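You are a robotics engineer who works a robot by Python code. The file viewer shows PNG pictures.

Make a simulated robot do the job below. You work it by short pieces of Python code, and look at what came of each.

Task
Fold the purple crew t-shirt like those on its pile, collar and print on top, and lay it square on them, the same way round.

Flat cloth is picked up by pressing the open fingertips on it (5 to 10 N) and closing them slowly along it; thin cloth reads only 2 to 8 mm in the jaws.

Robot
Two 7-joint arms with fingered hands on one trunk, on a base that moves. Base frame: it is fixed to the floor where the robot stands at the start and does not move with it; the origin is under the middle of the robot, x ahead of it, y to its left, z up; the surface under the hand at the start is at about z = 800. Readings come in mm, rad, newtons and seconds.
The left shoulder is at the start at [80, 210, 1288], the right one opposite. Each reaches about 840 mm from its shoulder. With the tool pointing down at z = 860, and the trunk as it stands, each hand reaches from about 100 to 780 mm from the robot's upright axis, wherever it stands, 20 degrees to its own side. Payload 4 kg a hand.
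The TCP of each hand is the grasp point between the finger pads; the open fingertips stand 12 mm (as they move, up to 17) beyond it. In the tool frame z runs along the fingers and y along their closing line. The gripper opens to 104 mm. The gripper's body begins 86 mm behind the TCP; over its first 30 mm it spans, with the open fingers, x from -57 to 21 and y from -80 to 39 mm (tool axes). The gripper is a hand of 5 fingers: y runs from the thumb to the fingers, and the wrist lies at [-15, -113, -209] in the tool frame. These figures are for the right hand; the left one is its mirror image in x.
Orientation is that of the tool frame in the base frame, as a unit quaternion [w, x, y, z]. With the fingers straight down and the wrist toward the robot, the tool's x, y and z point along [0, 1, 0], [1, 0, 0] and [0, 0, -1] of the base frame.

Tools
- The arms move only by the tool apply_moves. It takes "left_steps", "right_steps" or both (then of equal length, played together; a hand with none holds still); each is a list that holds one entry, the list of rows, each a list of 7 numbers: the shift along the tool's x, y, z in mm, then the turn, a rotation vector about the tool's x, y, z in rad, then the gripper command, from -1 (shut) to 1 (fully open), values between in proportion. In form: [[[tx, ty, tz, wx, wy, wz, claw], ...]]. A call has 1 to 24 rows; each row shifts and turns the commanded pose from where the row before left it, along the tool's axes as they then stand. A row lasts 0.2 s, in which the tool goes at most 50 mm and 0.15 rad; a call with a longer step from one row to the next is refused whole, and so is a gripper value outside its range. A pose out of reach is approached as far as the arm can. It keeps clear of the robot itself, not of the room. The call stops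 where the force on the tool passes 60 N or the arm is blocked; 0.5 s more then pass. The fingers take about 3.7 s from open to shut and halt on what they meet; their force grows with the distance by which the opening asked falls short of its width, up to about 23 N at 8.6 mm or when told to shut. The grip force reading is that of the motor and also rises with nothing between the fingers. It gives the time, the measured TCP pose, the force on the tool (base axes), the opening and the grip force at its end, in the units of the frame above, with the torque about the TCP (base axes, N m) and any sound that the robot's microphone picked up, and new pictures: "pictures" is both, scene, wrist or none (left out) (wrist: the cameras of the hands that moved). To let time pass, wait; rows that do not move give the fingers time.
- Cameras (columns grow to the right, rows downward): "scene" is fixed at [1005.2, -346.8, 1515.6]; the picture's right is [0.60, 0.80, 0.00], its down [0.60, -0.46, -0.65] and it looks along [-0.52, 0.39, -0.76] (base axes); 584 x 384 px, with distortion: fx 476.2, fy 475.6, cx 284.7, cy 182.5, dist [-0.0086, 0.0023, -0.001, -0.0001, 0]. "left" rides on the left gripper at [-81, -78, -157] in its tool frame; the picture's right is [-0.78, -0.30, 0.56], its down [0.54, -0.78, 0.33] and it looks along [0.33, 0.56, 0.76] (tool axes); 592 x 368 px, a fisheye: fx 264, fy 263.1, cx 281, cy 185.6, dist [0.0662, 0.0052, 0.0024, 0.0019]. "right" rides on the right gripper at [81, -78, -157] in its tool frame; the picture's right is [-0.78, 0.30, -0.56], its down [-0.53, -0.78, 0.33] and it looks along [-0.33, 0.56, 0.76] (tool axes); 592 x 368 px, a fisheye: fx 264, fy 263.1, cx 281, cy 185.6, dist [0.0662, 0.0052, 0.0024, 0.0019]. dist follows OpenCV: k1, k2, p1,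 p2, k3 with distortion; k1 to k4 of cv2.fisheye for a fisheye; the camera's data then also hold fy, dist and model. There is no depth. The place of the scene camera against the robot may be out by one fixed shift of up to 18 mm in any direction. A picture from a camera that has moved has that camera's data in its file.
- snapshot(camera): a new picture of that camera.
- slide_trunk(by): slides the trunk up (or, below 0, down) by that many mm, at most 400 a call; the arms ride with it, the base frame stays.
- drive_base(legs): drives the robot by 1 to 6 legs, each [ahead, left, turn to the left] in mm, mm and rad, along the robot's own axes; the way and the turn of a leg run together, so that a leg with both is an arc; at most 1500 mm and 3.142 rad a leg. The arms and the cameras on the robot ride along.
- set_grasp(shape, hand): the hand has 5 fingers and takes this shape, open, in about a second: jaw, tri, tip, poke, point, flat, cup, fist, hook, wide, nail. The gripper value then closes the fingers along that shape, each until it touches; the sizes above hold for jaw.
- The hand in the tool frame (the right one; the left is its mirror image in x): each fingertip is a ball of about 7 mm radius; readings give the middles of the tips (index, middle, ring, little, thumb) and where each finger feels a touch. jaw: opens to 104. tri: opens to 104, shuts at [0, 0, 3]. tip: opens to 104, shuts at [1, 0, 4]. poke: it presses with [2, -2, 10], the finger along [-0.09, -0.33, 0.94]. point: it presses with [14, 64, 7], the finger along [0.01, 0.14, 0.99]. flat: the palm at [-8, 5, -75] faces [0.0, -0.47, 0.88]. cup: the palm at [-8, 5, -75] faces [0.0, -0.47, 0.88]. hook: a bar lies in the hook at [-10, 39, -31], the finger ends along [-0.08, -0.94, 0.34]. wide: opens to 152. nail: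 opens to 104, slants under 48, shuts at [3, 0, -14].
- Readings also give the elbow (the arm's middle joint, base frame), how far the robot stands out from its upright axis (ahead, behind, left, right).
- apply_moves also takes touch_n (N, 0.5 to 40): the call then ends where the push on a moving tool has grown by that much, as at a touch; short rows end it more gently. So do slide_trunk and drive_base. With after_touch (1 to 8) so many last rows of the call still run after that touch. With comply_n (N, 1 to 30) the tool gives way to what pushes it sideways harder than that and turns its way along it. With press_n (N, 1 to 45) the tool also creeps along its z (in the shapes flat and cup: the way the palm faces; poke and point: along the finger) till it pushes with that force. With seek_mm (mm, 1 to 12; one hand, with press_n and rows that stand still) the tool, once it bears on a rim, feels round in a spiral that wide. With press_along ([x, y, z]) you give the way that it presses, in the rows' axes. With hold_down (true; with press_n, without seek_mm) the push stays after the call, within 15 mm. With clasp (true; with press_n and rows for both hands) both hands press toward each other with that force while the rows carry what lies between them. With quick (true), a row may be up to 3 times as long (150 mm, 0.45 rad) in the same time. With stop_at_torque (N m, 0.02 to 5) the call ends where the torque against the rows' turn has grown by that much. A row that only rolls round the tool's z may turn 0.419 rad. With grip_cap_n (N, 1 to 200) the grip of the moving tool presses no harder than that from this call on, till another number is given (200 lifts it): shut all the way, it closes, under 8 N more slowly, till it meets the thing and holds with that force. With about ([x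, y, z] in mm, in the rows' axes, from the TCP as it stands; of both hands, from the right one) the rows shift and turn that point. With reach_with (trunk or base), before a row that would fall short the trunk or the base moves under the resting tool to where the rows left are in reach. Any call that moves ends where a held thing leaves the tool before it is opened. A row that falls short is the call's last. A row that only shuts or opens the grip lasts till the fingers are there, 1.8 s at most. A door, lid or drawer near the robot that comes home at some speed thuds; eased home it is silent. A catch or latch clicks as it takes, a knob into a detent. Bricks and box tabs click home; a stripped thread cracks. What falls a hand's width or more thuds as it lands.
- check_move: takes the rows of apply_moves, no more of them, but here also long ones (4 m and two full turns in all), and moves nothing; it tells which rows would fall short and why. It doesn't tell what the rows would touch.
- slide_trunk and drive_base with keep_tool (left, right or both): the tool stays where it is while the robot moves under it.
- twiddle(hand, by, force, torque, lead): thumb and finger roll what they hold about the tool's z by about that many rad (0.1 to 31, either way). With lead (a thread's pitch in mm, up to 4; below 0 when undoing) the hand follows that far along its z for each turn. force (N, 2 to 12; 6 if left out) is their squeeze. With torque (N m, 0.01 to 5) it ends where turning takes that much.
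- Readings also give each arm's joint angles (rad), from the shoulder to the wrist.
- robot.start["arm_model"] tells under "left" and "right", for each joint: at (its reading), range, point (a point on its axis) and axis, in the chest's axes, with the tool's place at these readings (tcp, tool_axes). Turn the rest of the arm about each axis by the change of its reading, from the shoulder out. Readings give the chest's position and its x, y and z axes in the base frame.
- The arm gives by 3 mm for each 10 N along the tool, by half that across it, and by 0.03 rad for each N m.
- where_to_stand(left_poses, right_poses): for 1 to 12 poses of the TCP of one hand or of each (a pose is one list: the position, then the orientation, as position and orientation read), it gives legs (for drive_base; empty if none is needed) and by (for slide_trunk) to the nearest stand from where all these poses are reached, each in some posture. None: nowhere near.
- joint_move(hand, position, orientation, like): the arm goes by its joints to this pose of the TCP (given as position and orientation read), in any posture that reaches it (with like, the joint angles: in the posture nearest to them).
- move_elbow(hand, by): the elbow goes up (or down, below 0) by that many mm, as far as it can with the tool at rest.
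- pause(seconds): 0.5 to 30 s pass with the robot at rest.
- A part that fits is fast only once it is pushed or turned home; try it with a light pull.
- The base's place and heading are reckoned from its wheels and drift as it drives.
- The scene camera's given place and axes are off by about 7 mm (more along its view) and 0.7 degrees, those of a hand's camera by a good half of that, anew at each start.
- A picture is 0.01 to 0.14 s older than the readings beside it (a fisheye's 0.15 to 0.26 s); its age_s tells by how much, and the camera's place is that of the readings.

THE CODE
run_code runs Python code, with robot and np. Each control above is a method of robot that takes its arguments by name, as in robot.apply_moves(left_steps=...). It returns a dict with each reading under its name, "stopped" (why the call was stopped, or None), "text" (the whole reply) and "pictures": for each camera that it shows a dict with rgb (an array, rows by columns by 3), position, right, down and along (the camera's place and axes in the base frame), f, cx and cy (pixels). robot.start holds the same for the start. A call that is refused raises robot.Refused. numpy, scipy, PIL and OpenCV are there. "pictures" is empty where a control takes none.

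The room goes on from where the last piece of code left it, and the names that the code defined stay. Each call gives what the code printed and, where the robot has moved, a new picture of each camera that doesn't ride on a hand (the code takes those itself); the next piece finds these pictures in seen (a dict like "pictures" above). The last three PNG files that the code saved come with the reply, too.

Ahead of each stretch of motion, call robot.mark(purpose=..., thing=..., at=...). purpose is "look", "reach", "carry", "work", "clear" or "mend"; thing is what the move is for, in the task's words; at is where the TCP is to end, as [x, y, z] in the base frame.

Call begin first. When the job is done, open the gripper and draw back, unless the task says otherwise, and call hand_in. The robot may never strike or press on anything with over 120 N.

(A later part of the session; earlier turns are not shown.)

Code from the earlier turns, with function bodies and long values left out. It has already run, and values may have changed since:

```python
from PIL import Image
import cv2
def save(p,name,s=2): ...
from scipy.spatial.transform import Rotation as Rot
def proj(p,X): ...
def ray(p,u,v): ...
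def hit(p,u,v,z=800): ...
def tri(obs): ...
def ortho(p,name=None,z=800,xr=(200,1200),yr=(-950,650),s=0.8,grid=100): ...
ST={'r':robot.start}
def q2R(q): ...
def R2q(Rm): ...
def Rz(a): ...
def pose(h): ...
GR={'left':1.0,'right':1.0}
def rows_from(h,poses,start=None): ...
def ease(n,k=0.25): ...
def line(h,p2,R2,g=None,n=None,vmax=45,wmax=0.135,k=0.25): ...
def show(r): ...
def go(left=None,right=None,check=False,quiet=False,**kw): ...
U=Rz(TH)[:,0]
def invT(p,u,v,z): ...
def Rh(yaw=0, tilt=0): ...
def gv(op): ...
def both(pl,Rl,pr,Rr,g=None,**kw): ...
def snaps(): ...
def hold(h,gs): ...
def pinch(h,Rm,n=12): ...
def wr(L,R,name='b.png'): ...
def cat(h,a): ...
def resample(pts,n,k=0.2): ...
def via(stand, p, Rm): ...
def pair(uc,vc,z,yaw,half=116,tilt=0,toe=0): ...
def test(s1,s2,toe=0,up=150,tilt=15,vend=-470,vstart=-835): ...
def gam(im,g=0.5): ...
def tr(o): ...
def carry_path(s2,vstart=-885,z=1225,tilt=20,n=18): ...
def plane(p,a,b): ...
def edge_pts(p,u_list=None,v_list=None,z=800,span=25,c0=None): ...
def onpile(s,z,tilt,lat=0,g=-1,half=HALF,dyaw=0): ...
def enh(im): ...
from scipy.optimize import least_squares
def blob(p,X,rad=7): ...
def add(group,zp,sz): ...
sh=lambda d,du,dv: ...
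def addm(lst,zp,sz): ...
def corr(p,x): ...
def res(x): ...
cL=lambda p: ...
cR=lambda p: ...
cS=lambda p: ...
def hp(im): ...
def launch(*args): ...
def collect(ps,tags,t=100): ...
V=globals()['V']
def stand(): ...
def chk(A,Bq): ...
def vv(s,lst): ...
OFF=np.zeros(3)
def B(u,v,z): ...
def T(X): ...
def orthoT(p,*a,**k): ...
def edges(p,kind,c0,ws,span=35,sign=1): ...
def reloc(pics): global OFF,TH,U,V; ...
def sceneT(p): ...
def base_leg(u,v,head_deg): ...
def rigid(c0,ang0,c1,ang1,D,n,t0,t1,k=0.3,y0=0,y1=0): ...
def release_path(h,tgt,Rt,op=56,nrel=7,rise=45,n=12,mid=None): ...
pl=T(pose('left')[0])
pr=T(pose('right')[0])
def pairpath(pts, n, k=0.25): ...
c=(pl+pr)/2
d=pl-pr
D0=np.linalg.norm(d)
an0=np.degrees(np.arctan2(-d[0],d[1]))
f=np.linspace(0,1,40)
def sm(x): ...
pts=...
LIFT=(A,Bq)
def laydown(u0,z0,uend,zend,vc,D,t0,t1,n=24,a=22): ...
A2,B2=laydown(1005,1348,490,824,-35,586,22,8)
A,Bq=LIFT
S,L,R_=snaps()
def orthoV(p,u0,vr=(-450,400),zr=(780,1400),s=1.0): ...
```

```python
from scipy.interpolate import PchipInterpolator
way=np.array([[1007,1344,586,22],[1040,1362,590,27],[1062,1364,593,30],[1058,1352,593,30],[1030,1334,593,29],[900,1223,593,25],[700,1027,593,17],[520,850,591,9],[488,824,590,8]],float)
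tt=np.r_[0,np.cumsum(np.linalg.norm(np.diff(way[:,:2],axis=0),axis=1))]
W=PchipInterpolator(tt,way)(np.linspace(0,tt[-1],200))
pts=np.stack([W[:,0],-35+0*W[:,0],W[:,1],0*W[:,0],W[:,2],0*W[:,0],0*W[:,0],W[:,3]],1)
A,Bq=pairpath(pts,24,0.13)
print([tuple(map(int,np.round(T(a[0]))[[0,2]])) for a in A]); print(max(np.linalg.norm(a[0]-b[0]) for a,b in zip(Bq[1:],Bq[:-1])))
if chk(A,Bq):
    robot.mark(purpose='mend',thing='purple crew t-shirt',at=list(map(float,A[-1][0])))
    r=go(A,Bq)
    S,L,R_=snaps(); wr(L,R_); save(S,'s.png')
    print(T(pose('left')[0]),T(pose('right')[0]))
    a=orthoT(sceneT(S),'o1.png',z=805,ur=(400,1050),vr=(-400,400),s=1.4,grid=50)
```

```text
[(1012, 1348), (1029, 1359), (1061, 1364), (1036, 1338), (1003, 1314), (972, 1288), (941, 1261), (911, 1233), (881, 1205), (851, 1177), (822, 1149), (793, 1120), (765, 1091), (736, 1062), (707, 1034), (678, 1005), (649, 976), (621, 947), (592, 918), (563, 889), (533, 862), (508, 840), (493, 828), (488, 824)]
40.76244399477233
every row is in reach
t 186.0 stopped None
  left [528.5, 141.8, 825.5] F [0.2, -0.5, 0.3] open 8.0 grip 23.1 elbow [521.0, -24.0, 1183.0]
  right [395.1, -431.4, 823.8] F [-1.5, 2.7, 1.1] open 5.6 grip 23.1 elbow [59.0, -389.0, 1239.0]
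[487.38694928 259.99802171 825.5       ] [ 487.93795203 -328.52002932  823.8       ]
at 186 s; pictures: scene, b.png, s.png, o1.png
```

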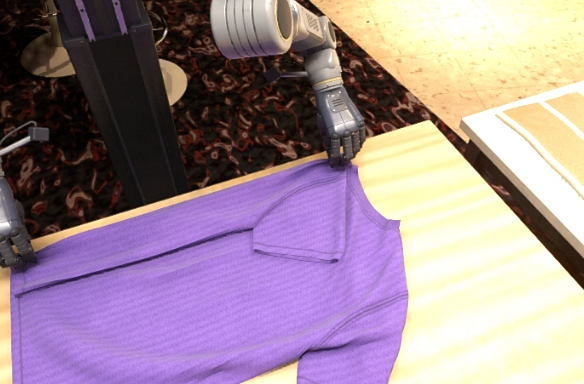

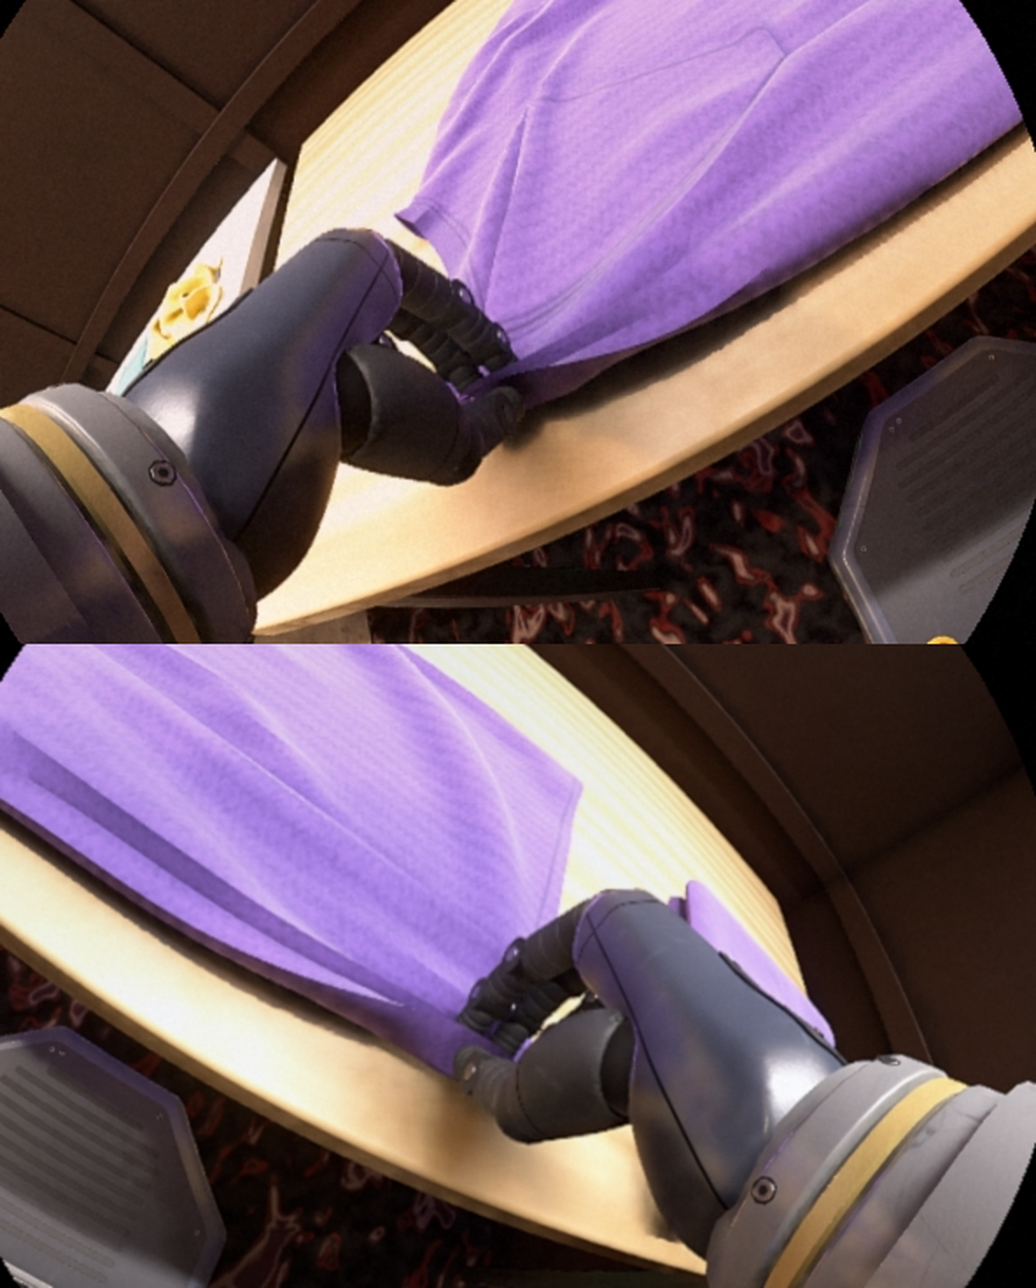

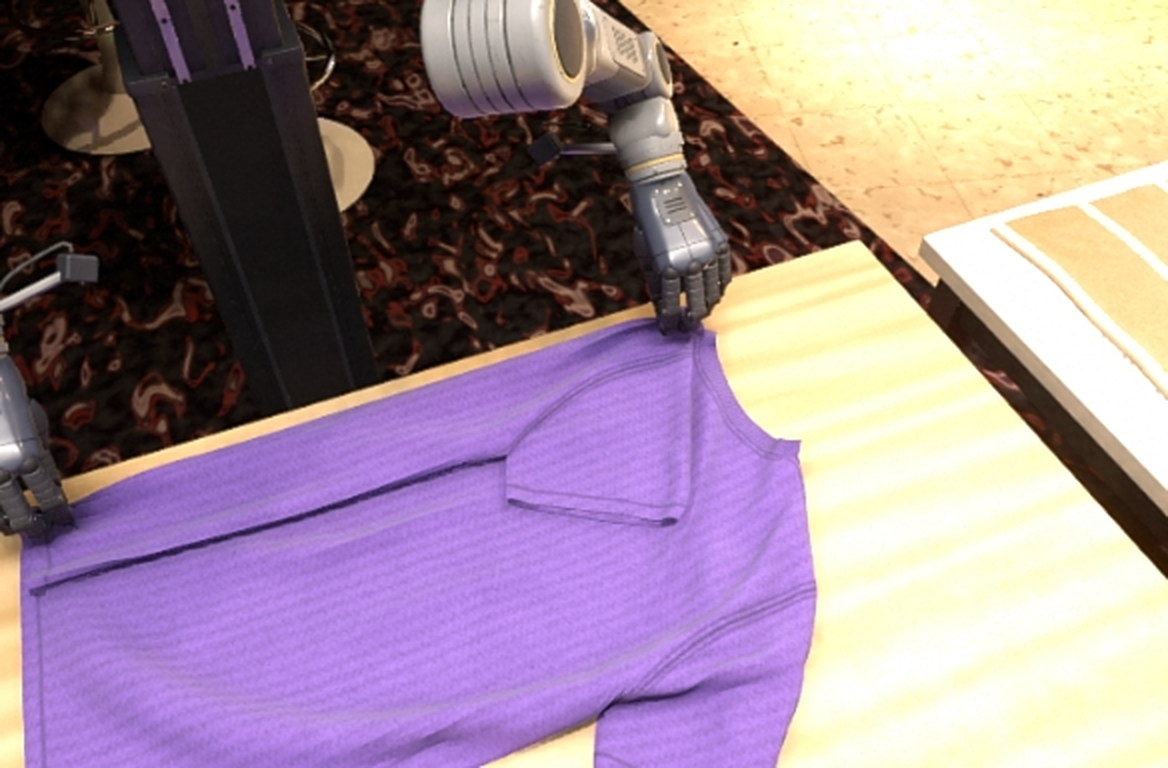

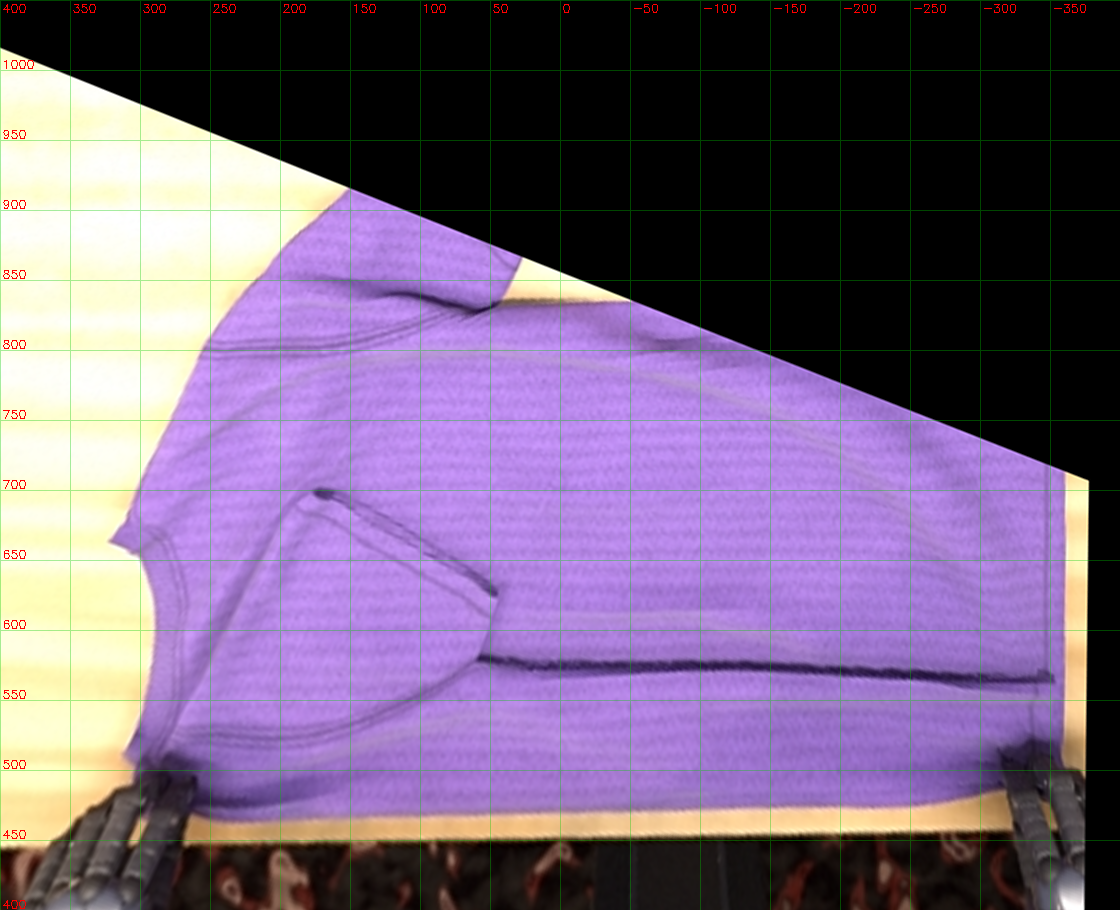

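```python
print(T(pose('left')[0]),T(pose('right')[0]))
for dz in (70,100,130):
    print('--- trunk down',dz)
    A=[(B(925,130,950),Rh(-15,2),0),(B(935,125,812+dz),Rh(-15,2),0),(B(860,125,960+dz),Rh(-8,0),0),(B(740,125,1000+dz),Rh(0,-5),0),(B(620,125,950+dz),Rh(0,-10),0),(B(550,125,835+dz),Rh(0,-10),0)]
    Bq=[(B(812,-335,950),Rh(0,2),0),(B(812,-335,812+dz),Rh(0,2),0),(B(790,-335,870+dz),Rh(0,0),0),(B(740,-335,890+dz),Rh(0,-5),0),(B(700,-335,870+dz),Rh(0,-10),0),(B(670,-335,830+dz),Rh(0,-10),0)]
    chk(A,Bq)
```

```text
[487.38694928 259.99802171 825.5       ] [ 487.93795203 -328.52002932  823.8       ]
--- trunk down 70
left hand would fall short: row 1, 6 (row 1: joint 3 at its end (1 is at the shoulder); short by 450.0 mm and 0.279 rad; another posture of the arm reaches the last pose; with reach_with the
--- trunk down 100
left hand would fall short: row 1, 6 (row 1: joint 3 at its end (1 is at the shoulder); short by 450.0 mm and 0.279 rad; another posture of the arm reaches the last pose; with reach_with the
--- trunk down 130
left hand would fall short: row 1, 6 (row 1: joint 3 at its end (1 is at the shoulder); short by 450.0 mm and 0.279 rad; another posture of the arm reaches the last pose; with reach_with the
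at 186 s; pictures: scene
```

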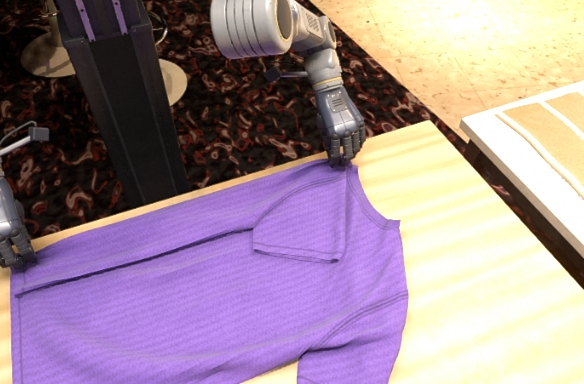

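```python
r=ST['r']
am=robot.start['arm_model']
print(r['left_joint angles'],r['right_joint angles'])
print(am['left'])
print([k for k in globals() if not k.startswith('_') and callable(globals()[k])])
c=robot.check_move(left_steps=[rows_from('left',A)]); print(c['text'])
```

```text
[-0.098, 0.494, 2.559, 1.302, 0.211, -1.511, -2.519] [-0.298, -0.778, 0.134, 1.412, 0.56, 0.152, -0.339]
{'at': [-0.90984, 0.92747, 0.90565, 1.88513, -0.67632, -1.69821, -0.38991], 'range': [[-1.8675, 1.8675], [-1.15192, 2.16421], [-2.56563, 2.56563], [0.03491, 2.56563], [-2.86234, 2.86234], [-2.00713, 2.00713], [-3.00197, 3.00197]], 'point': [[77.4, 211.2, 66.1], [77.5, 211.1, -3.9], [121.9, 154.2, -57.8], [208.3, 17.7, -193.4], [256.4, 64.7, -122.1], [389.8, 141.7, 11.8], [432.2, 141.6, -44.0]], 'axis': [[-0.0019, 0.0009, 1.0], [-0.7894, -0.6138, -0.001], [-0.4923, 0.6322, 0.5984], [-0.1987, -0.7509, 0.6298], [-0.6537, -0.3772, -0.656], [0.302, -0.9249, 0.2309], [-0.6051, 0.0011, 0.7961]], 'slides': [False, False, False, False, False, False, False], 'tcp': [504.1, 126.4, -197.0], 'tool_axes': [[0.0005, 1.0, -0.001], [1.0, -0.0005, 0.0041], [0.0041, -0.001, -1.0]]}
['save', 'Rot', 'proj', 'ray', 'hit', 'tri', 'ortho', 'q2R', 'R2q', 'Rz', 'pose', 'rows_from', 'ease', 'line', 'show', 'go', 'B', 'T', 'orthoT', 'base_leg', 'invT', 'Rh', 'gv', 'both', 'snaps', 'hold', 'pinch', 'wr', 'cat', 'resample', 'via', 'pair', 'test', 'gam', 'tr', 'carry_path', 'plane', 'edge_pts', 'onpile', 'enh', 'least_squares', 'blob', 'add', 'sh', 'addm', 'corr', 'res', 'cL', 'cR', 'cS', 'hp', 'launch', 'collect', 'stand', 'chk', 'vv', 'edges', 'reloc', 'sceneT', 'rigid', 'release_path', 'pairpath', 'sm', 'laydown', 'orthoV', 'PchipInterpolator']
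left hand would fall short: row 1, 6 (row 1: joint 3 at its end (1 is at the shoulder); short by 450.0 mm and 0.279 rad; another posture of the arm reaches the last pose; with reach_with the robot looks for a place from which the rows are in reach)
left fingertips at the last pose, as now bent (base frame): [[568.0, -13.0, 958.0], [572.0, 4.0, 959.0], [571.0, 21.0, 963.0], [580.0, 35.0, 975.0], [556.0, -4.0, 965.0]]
at 186 s; pictures: scene
```

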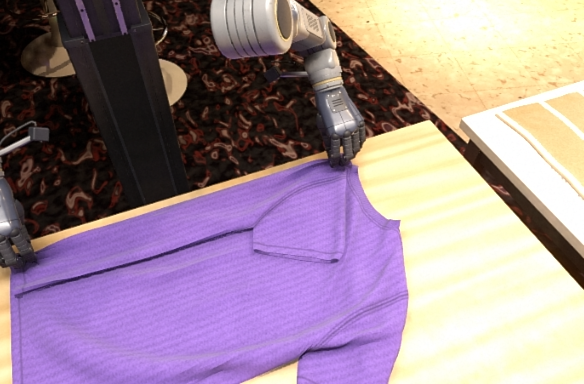

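```python
def FK(h,q,full=False):
    m=am[h]; Rm=np.eye(3); t=np.zeros(3); pts=[]
    for i in range(7):
        p=np.array(m['point'][i]); ax=np.array(m['axis'][i]); ax=ax/np.linalg.norm(ax)
        pts.append(Rm@p+t)
        Ri=Rot.from_rotvec(ax*(q[i]-m['at'][i])).as_matrix(); ti=p-Ri@p
        t=Rm@ti+t; Rm=Rm@Ri
    r=ST['r']; Cx=np.array(r['chest axes']).T; c=np.array(r['chest position'])
    P=Cx@(Rm@np.array(m['tcp'])+t)+c; Ro=Cx@Rm@np.array(m['tool_axes']).T
    return (P,Ro,[Cx@x+c for x in pts]) if full else (P,Ro)
def IK(h,p,Rm,q0,w=3):
    rg=np.array(am[h]['range'])
    def f(q):
        P,Ro=FK(h,q); return np.r_[P-p,300*Rot.from_matrix(Rm.T@Ro).as_rotvec(),w*(q-q0)]
    s=least_squares(f,np.clip(q0,rg[:,0]+.01,rg[:,1]-.01),bounds=(rg[:,0],rg[:,1])); return s.x,np.linalg.norm(s.fun[:6])
ql=np.array(r['left_joint angles']); qr=np.array(r['right_joint angles'])
P,Ro,pts=FK('left',ql,True); print(np.round(P),r['left_position'],np.round(pts[3]),r['left_elbow'])
print(am['right']['at'],am['right']['range'])
sg=np.sign(np.array(am['left']['at'])*np.array(am['right']['at'])); print(sg)
qm=qr*sg
P,Ro,pts=FK('left',qm,True); print('mirror',np.round(T(P)),np.round(T(pts[3])))
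for tgt in [(925,130,950),(935,125,900),(550,125,920)]:
    q,e=IK('left',B(*tgt),Rh(-10,2),qm); P,Ro,pts=FK('left',q,True); print(tgt,np.round(q,2),round(e,1),'elbow',np.round(T(pts[3])))
q0,e=IK('left',B(495,258,900),Rh(0,8),ql); print(np.round(q0,2),e)
q1,e=IK('left',B(925,130,950),Rh(-10,2),qm)
for f in np.linspace(0,1,9):
    P,Ro,pts=FK('left',q0+(q1-q0)*f,True); print(np.round(T(P)),np.round(Ro[:,2],2),np.round(T(pts[3])))
```

```text
[528. 142. 822.] [528.5, 141.8, 825.5] [ 521.  -23. 1183.] [521.0, -24.0, 1183.0]
[1.47393, 0.41574, -1.33657, 2.43439, 0.42603, -1.80624, 0.23894] [[-1.8675, 1.8675], [-1.15192, 2.16421], [-2.56563, 2.56563], [0.03491, 2.56563], [-2.86234, 2.86234], [-2.00713, 2.00713], [-3.00197, 3.00197]]
[-1.  1. -1.  1. -1.  1. -1.]
mirror [484.  62. 820.] [ 147.   58. 1239.]
(925, 130, 950) [ 0.17  0.59 -0.17  0.84  0.3  -0.77 -0.32] 0.1 elbow [ 509.  152. 1179.]
(935, 125, 900) [ 0.11  0.67 -0.1   0.55  0.34 -0.56 -0.42] 0.2 elbow [ 531.  145. 1192.]
(550, 125, 920) [-0.57 -0.79  0.27  1.87  0.07 -0.44  0.2 ] 0.1 elbow [ 167.  238. 1241.]
[ 0.    0.71  2.57  1.64  0.04 -1.71 -2.57] 0.5654610654951917
[495. 258. 900.] [ 0.14 -0.03 -0.99] [ 571.  113. 1223.]
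[550. 339. 916.] [ 0.14  0.01 -0.99] [ 564.  112. 1217.]
[623. 392. 945.] [ 0.15  0.04 -0.99] [ 556.  113. 1210.]
[706. 411. 979.] [ 0.17  0.06 -0.98] [ 548.  116. 1203.]
[ 788.  395. 1008.] [ 0.17  0.05 -0.98] [ 539.  120. 1196.]
[ 858.  348. 1022.] [ 0.17  0.03 -0.99] [ 530.  126. 1190.]
[ 907.  280. 1018.] [ 0.14  0.01 -0.99] [ 522.  134. 1185.]
[930. 203. 993.] [ 0.09 -0.01 -1.  ] [ 515.  143. 1181.]
[925. 130. 950.] [ 0.03 -0.01 -1.  ] [ 509.  152. 1179.]
at 186 s; pictures: none, as the robot has not moved
```

```python
Bq=release_path('right',B(805,-330,950),Rh(0,2),op=50,n=12)
best=None
for tgt,yaw in [((540,262,925),0),((540,262,925),10),((530,290,925),10),((520,300,925),20),((500,300,925),25)]:
    A=release_path('left',B(*tgt),Rh(yaw,6),op=50,n=12,mid=B(490,261,905))
    print(tgt,yaw)
    if chk(A,Bq): best=A; break
```

```text
(540, 262, 925) 0
every row is in reach
at 186 s; pictures: scene
```

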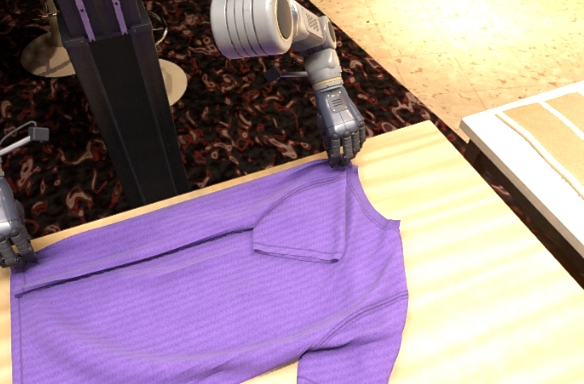

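```python
A=best
robot.mark(purpose='mend',thing='purple crew t-shirt',at=list(map(float,Bq[-1][0])))
r=go(A,Bq)
S1,L1,R1=snaps()
a=orthoT(sceneT(S1),'o1.png',z=805,ur=(400,1050),vr=(-400,400),s=1.4,grid=50)
wr(L1,R1)
b=orthoT(cR(R1),'o2.png',z=805,ur=(550,1000),vr=(-560,100),s=1.6,grid=50)
```

```text
t 190.9 stopped None
  left [579.9, 132.4, 925.1] F [-0.5, -0.3, -0.3] open 49.0 grip 0.0 elbow [597.0, -47.0, 1252.0]
  right [703.8, -505.4, 950.1] F [-1.1, 3.3, 0.7] open 48.6 grip 0.2 elbow [303.0, -377.0, 1139.0]
at 191 s; pictures: scene, o1.png, b.png, o2.png
```

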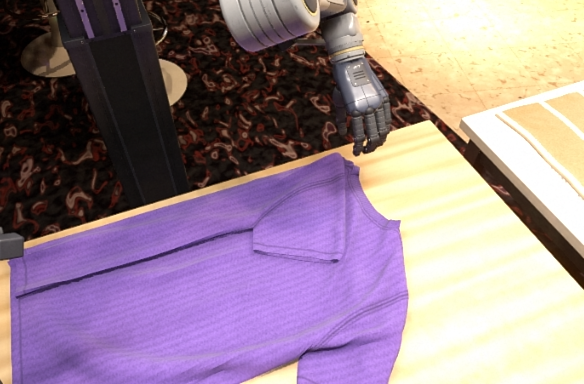

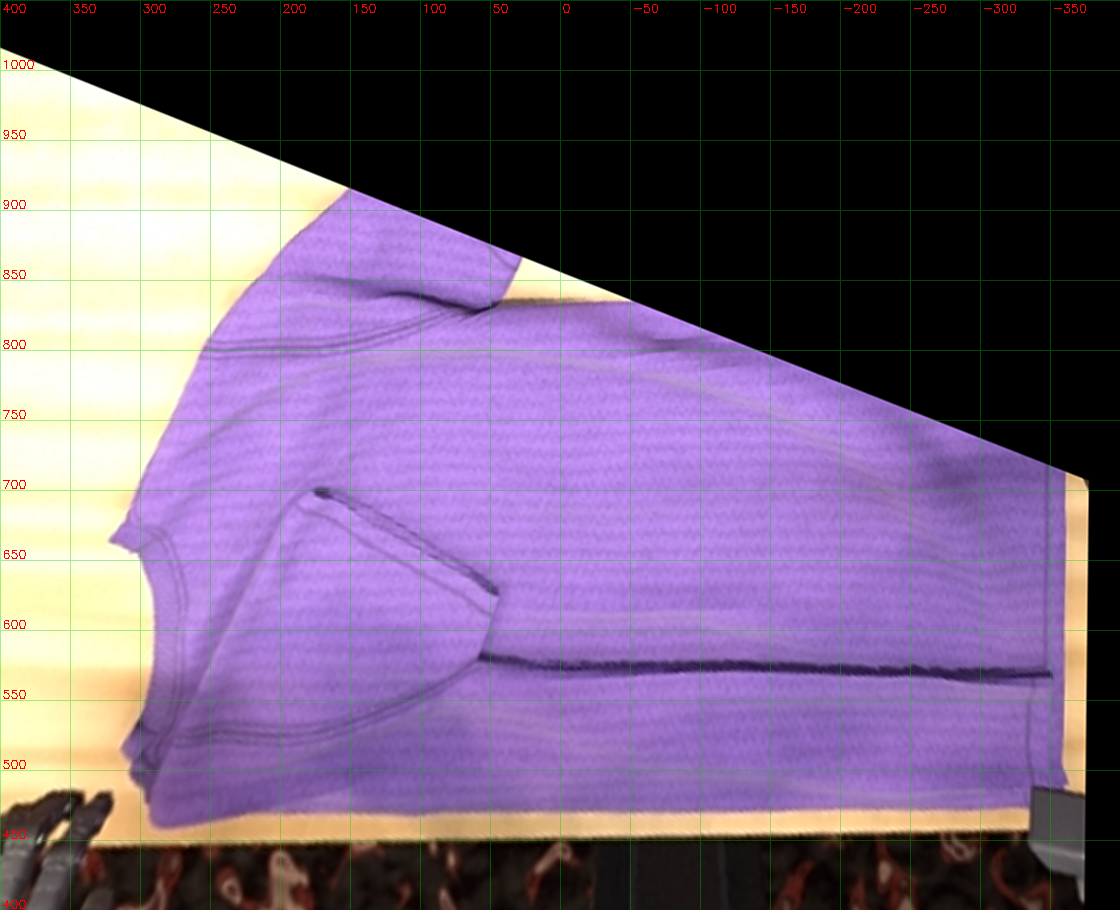

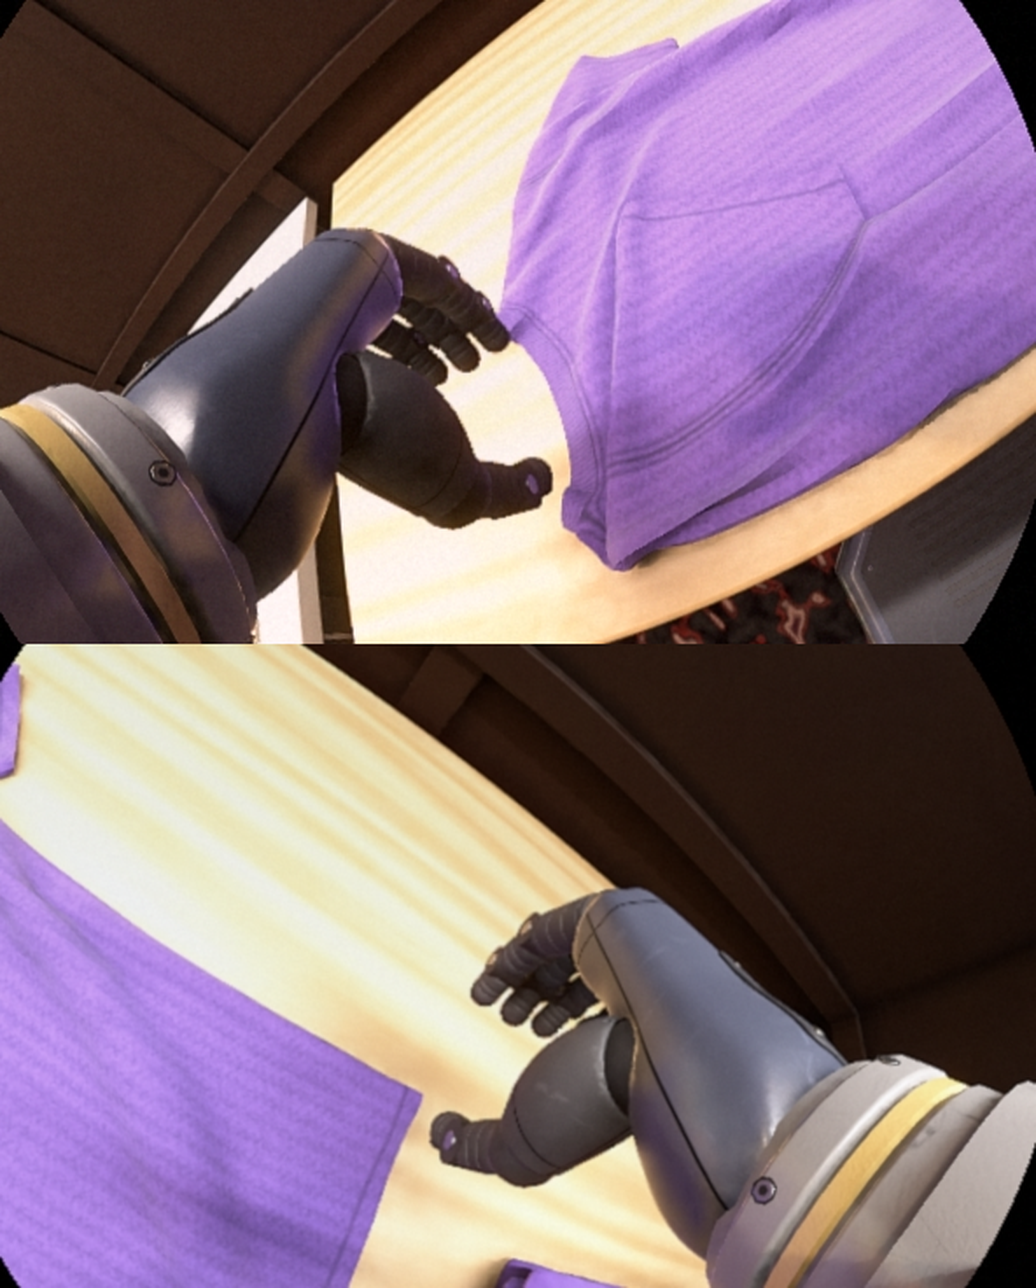

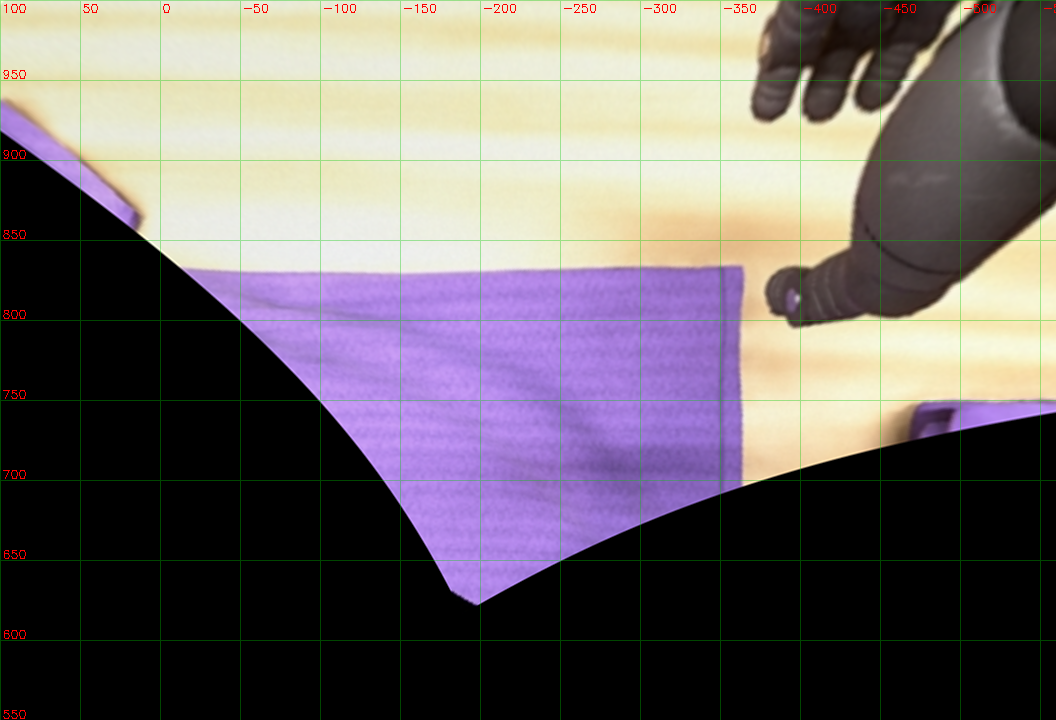

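```python
a=orthoT(cL(L1),'o1.png',z=808,ur=(420,1020),vr=(-150,400),s=1.6,grid=50)
tgt=B(905,125,950); Rt=Rh(10,2)
q1,e=IK('left',tgt,Rt,qm); print(np.round(q1,2),e)
robot.mark(purpose='mend',thing='purple crew t-shirt',at=list(map(float,tgt)))
try:
    r=robot.joint_move(hand='left',position=list(map(float,tgt)),orientation=list(map(float,R2q(Rt))),like=list(map(float,q1))); ST['r']=r; show(r); print(r['left_joint angles'])
    S,L,R_=snaps(); wr(L,R_)
    a=orthoT(cL(L),'o2.png',z=808,ur=(650,1050),vr=(-100,350),s=2,grid=50)
except robot.Refused as ex: print(ex)
```

```text
[ 0.05  0.48 -0.12  1.   -0.13 -0.82  0.3 ] 0.08963971968602355
t 195.8 stopped None
  left [904.9, -84.7, 949.2] F [1.3, -0.4, 0.1] open 49.0 grip 0.1 elbow [493.0, 16.0, 1163.0]
  right [703.8, -505.6, 950.2] F [-0.3, 3.2, 0.4] open 48.6 grip 0.0 elbow [302.0, -376.0, 1139.0]
[0.04, 0.471, -0.094, 1.0, -0.141, -0.805, 0.288]
at 196 s; pictures: scene, o1.png, b.png, o2.png
```

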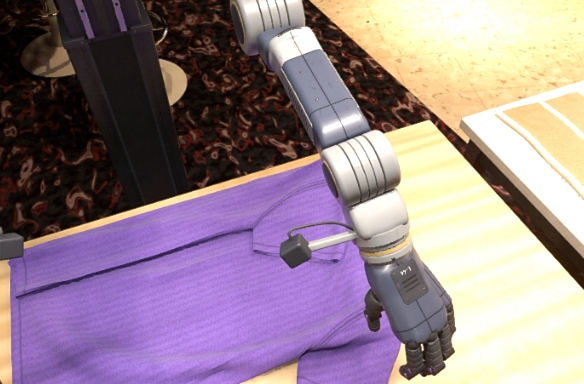

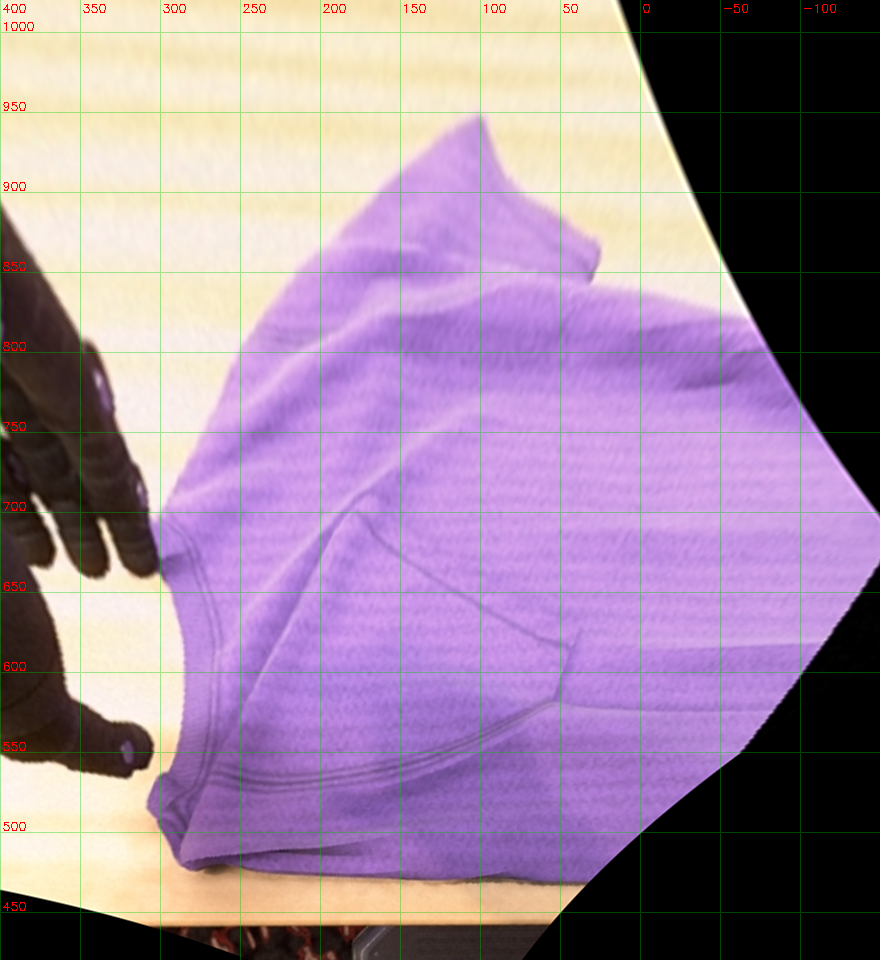

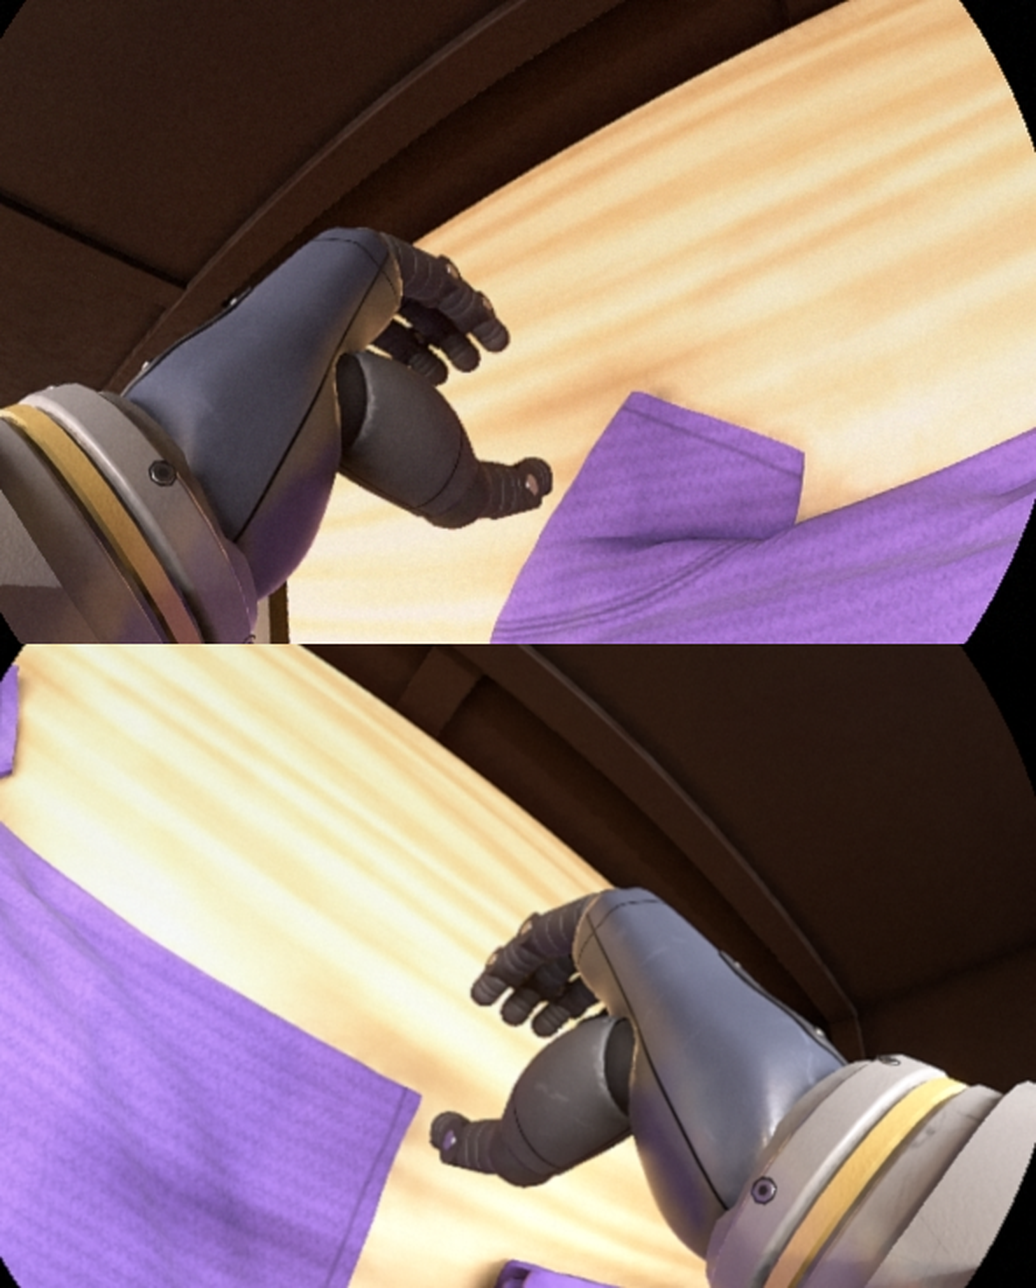

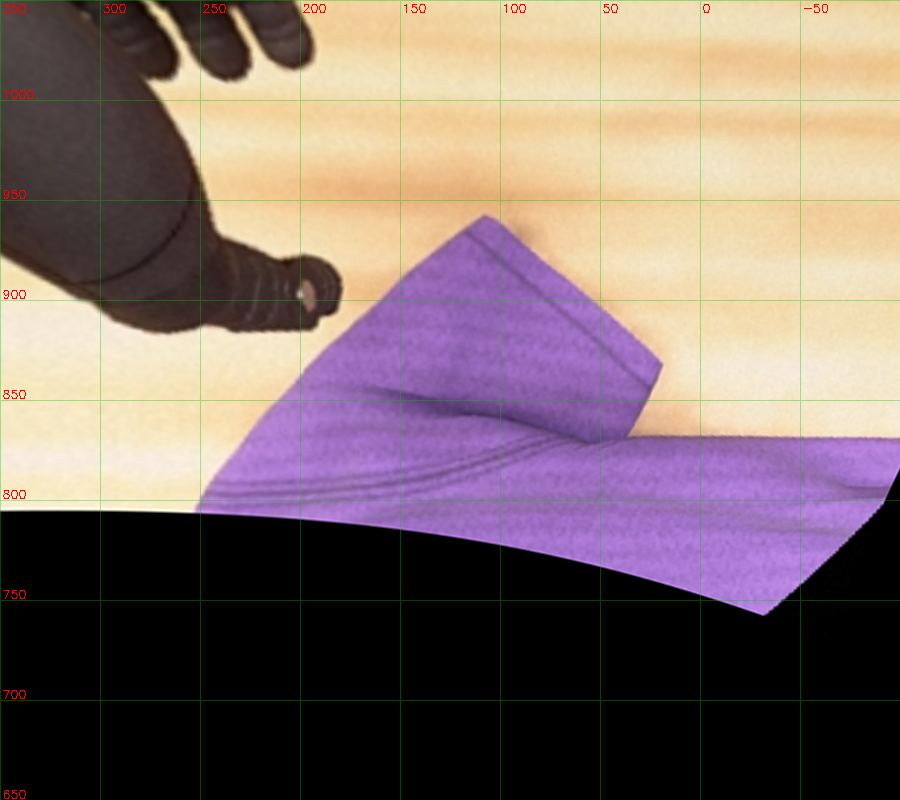

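```python
def Rv(deg): return Rot.from_rotvec(-V*np.radians(deg)).as_matrix()   # tips lean toward +u
print(np.round(Rv(30)@np.array([0,0,-1.])@np.c_[U,V,[0,0,1]],2))
RL=Rh(-45,1.5); RR=Rh(85,1.5)
def arc(p0,p1,H,R0_,lean,n,dz=0):
    out=[]
    for f in ease(n,0.25):
        th=np.pi*f; s=0.55*(1-np.cos(th))/2+0.45*f
        p=np.array(p0,float)+(np.array(p1,float)-p0)*s; p[2]+=H*np.sin(th)+dz
        out.append((B(*p),Rv(lean*sm(f*1.15))@R0_,-1))
    return out
for dz in (90,115):
    A=[(B(890,143,823+dz),RL,0),(B(890,143,811+dz),RL,0)]+arc((880,153,812),(612,153,838),108,RL,22,12,dz)
    Bq=[(B(816,-326,823+dz),RR,0),(B(816,-326,811+dz),RR,0)]+arc((816,-326,812),(670,-326,830),58,RR,30,12,dz)
    print(dz); chk(A,Bq)
print([tuple(map(int,T(a[0]))) for a in A])
```

```text
[ 0.5   0.   -0.87]
90
every row is in reach
115
every row is in reach
[(890, 143, 938), (890, 143, 926), (877, 153, 933), (869, 152, 952), (850, 152, 983), (820, 152, 1015), (784, 153, 1037), (746, 153, 1048), (707, 153, 1045), (671, 153, 1029), (641, 153, 1004), (622, 152, 976), (614, 153, 959), (612, 153, 953)]
at 196 s; pictures: scene
```

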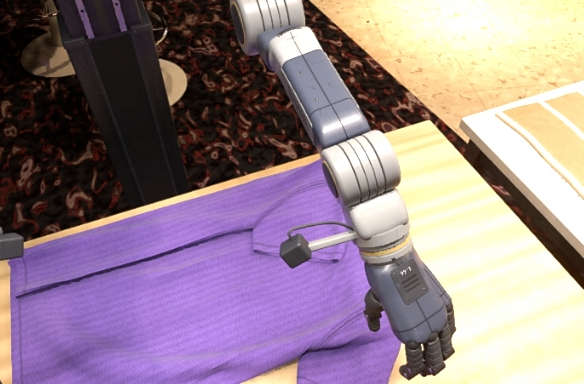

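```python
A=line('left',B(890,143,913),RL,gv(42),n=13,k=0.2); Bq=line('right',B(816,-326,913),RR,gv(38),n=13,k=0.2)
if chk(A,Bq):
    robot.mark(purpose='mend',thing='purple crew t-shirt',at=list(map(float,B(890,143,813))))
    r=go(A,Bq)
    Lc,Rc=[robot.snapshot(camera=c)['pictures'][c] for c in ('left','right')]
    r=robot.slide_trunk(by=-90); ST['r']=r; show(r)
    print(T(pose('left')[0]),T(pose('right')[0]),r['trunk travel left (down, up)'])
    S,L,R_=snaps(); wr(L,R_)
    a=orthoT(cL(Lc),'o1.png',z=808,ur=(600,1050),vr=(-150,350),s=1.8,grid=50)
```

```text
every row is in reach
t 199.3 stopped None
  left [893.8, -63.6, 913.6] F [1.1, 0.0, -1.0] open 41.6 grip 0.0 elbow [550.0, 53.0, 1194.0]
  right [714.4, -502.9, 912.8] F [-0.1, 3.1, -0.6] open 37.8 grip 0.0 elbow [443.0, -471.0, 1204.0]
t 201.0 stopped None
  left [894.1, -63.6, 823.6] F [0.5, -2.3, -0.9] open 41.6 grip 0.1 elbow [551.0, 55.0, 1106.0]
  right [714.8, -502.8, 823.1] F [0.1, 2.1, 0.1] open 37.8 grip 0.1 elbow [444.0, -471.0, 1115.0]
[890.13864041 143.19222011 823.6       ] [ 815.49803097 -325.28820576  823.1       ] [-724.0, 116.0]
at 201 s; pictures: scene, b.png, o1.png
```

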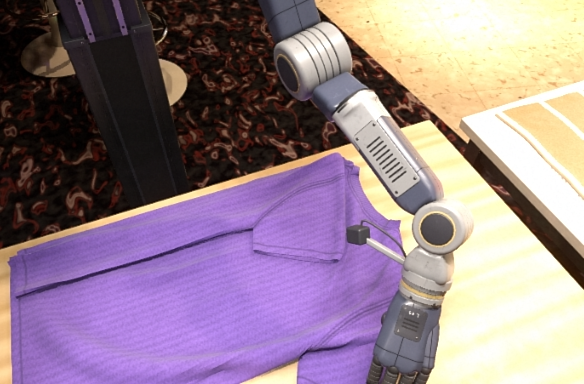

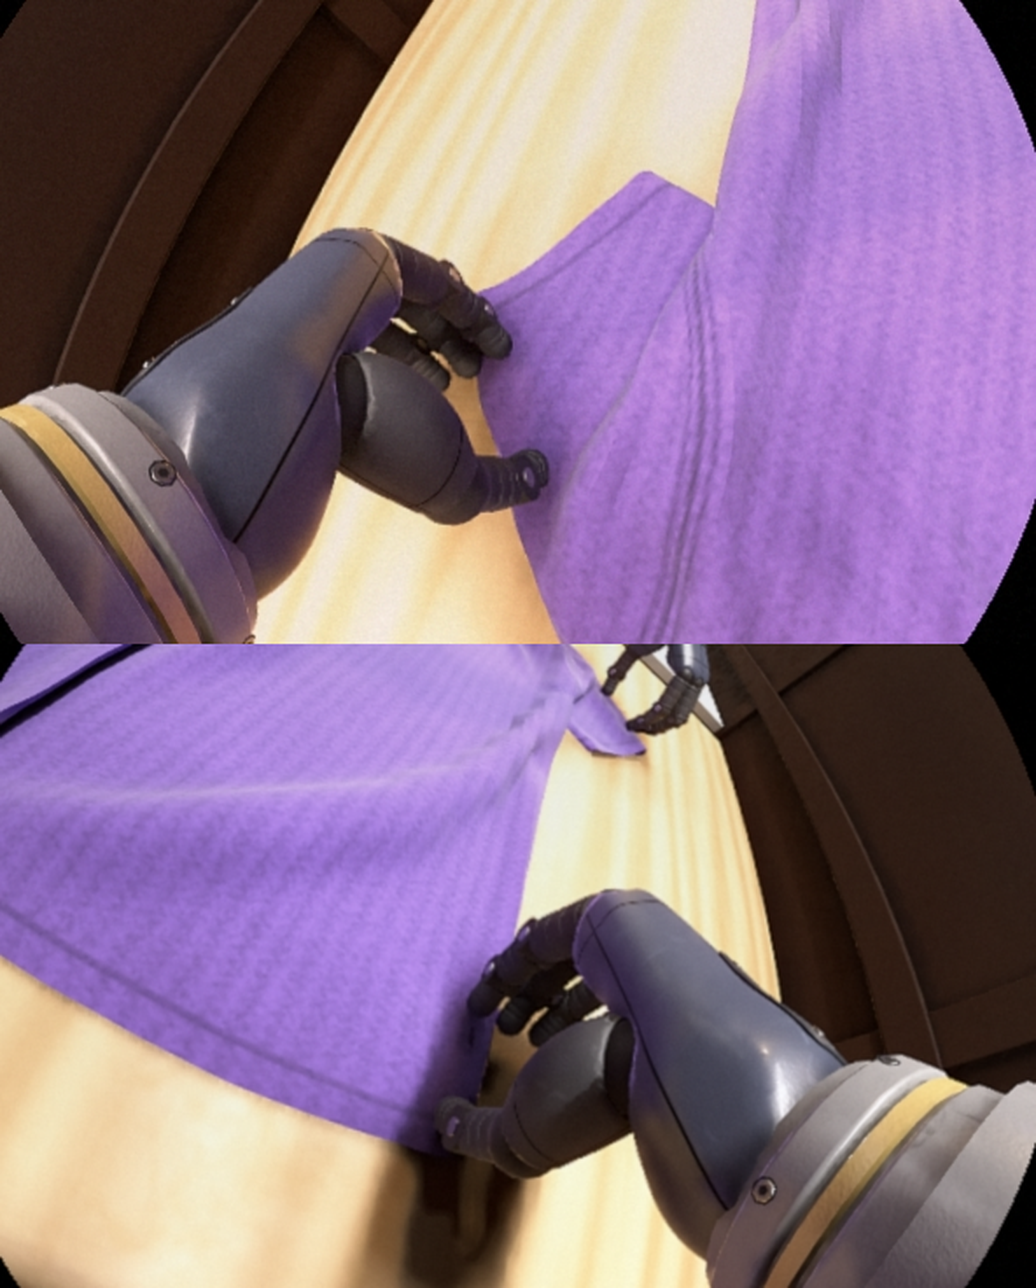

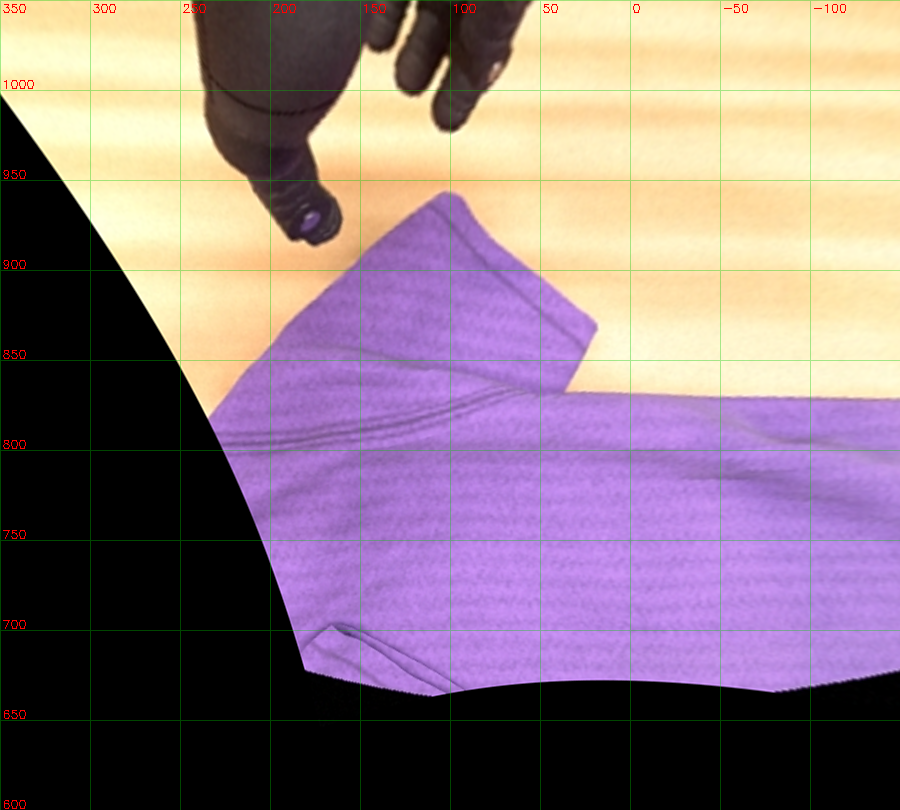

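```python
pl,_=pose('left'); pr,_=pose('right')
dl=B(-2,-2,0)-OFF; dr=B(-1,3,0)-OFF
A=[(pl+dl*min(1,(i+1)/2)+[0,0,-3*min(1,(i+1)/2)],RL,GR['left']) for i in range(6)]
Bq=[(pr+dr*min(1,(i+1)/2)+[0,0,-3*min(1,(i+1)/2)],RR,GR['right']) for i in range(6)]
r=go(A,Bq,press_n=7)
print(T(pose('left')[0]),T(pose('right')[0]))
A=pinch('left',RL,8); Bq=pinch('right',RR,8)
A=[(p-RL[:,1]*np.array([1,1,0])*12*np.clip((i-1)/8,0,1),Rm,g) for i,(p,Rm,g) in enumerate(A)]
r=go(A,Bq,press_n=7)
print(T(pose('left')[0]),T(pose('right')[0]))
S,L,R_=snaps(); wr(L,R_)
```

```text
t 202.5 stopped None
  left [892.6, -66.1, 814.7] F [-0.4, 0.2, 7.8] open 42.3 grip 0.1 elbow [555.0, 52.0, 1109.0]
  right [714.4, -500.1, 814.0] F [-2.1, 0.8, 6.5] open 39.2 grip 0.0 elbow [446.0, -470.0, 1116.0]
[889.24695911 140.41644914 814.7       ] [ 814.4940541  -322.75009023  814.        ]
t 205.4 stopped None
  left [886.7, -56.5, 814.8] F [-0.2, -2.5, 8.4] open 8.4 grip 22.9 elbow [545.0, 57.0, 1102.0]
  right [715.5, -499.2, 812.7] F [-0.2, 2.6, 8.0] open 6.3 grip 22.7 elbow [449.0, -473.0, 1119.0]
[881.3169883  148.42179503 814.8       ] [ 815.36036427 -321.62336636  812.7       ]
at 206 s; pictures: scene, b.png
```

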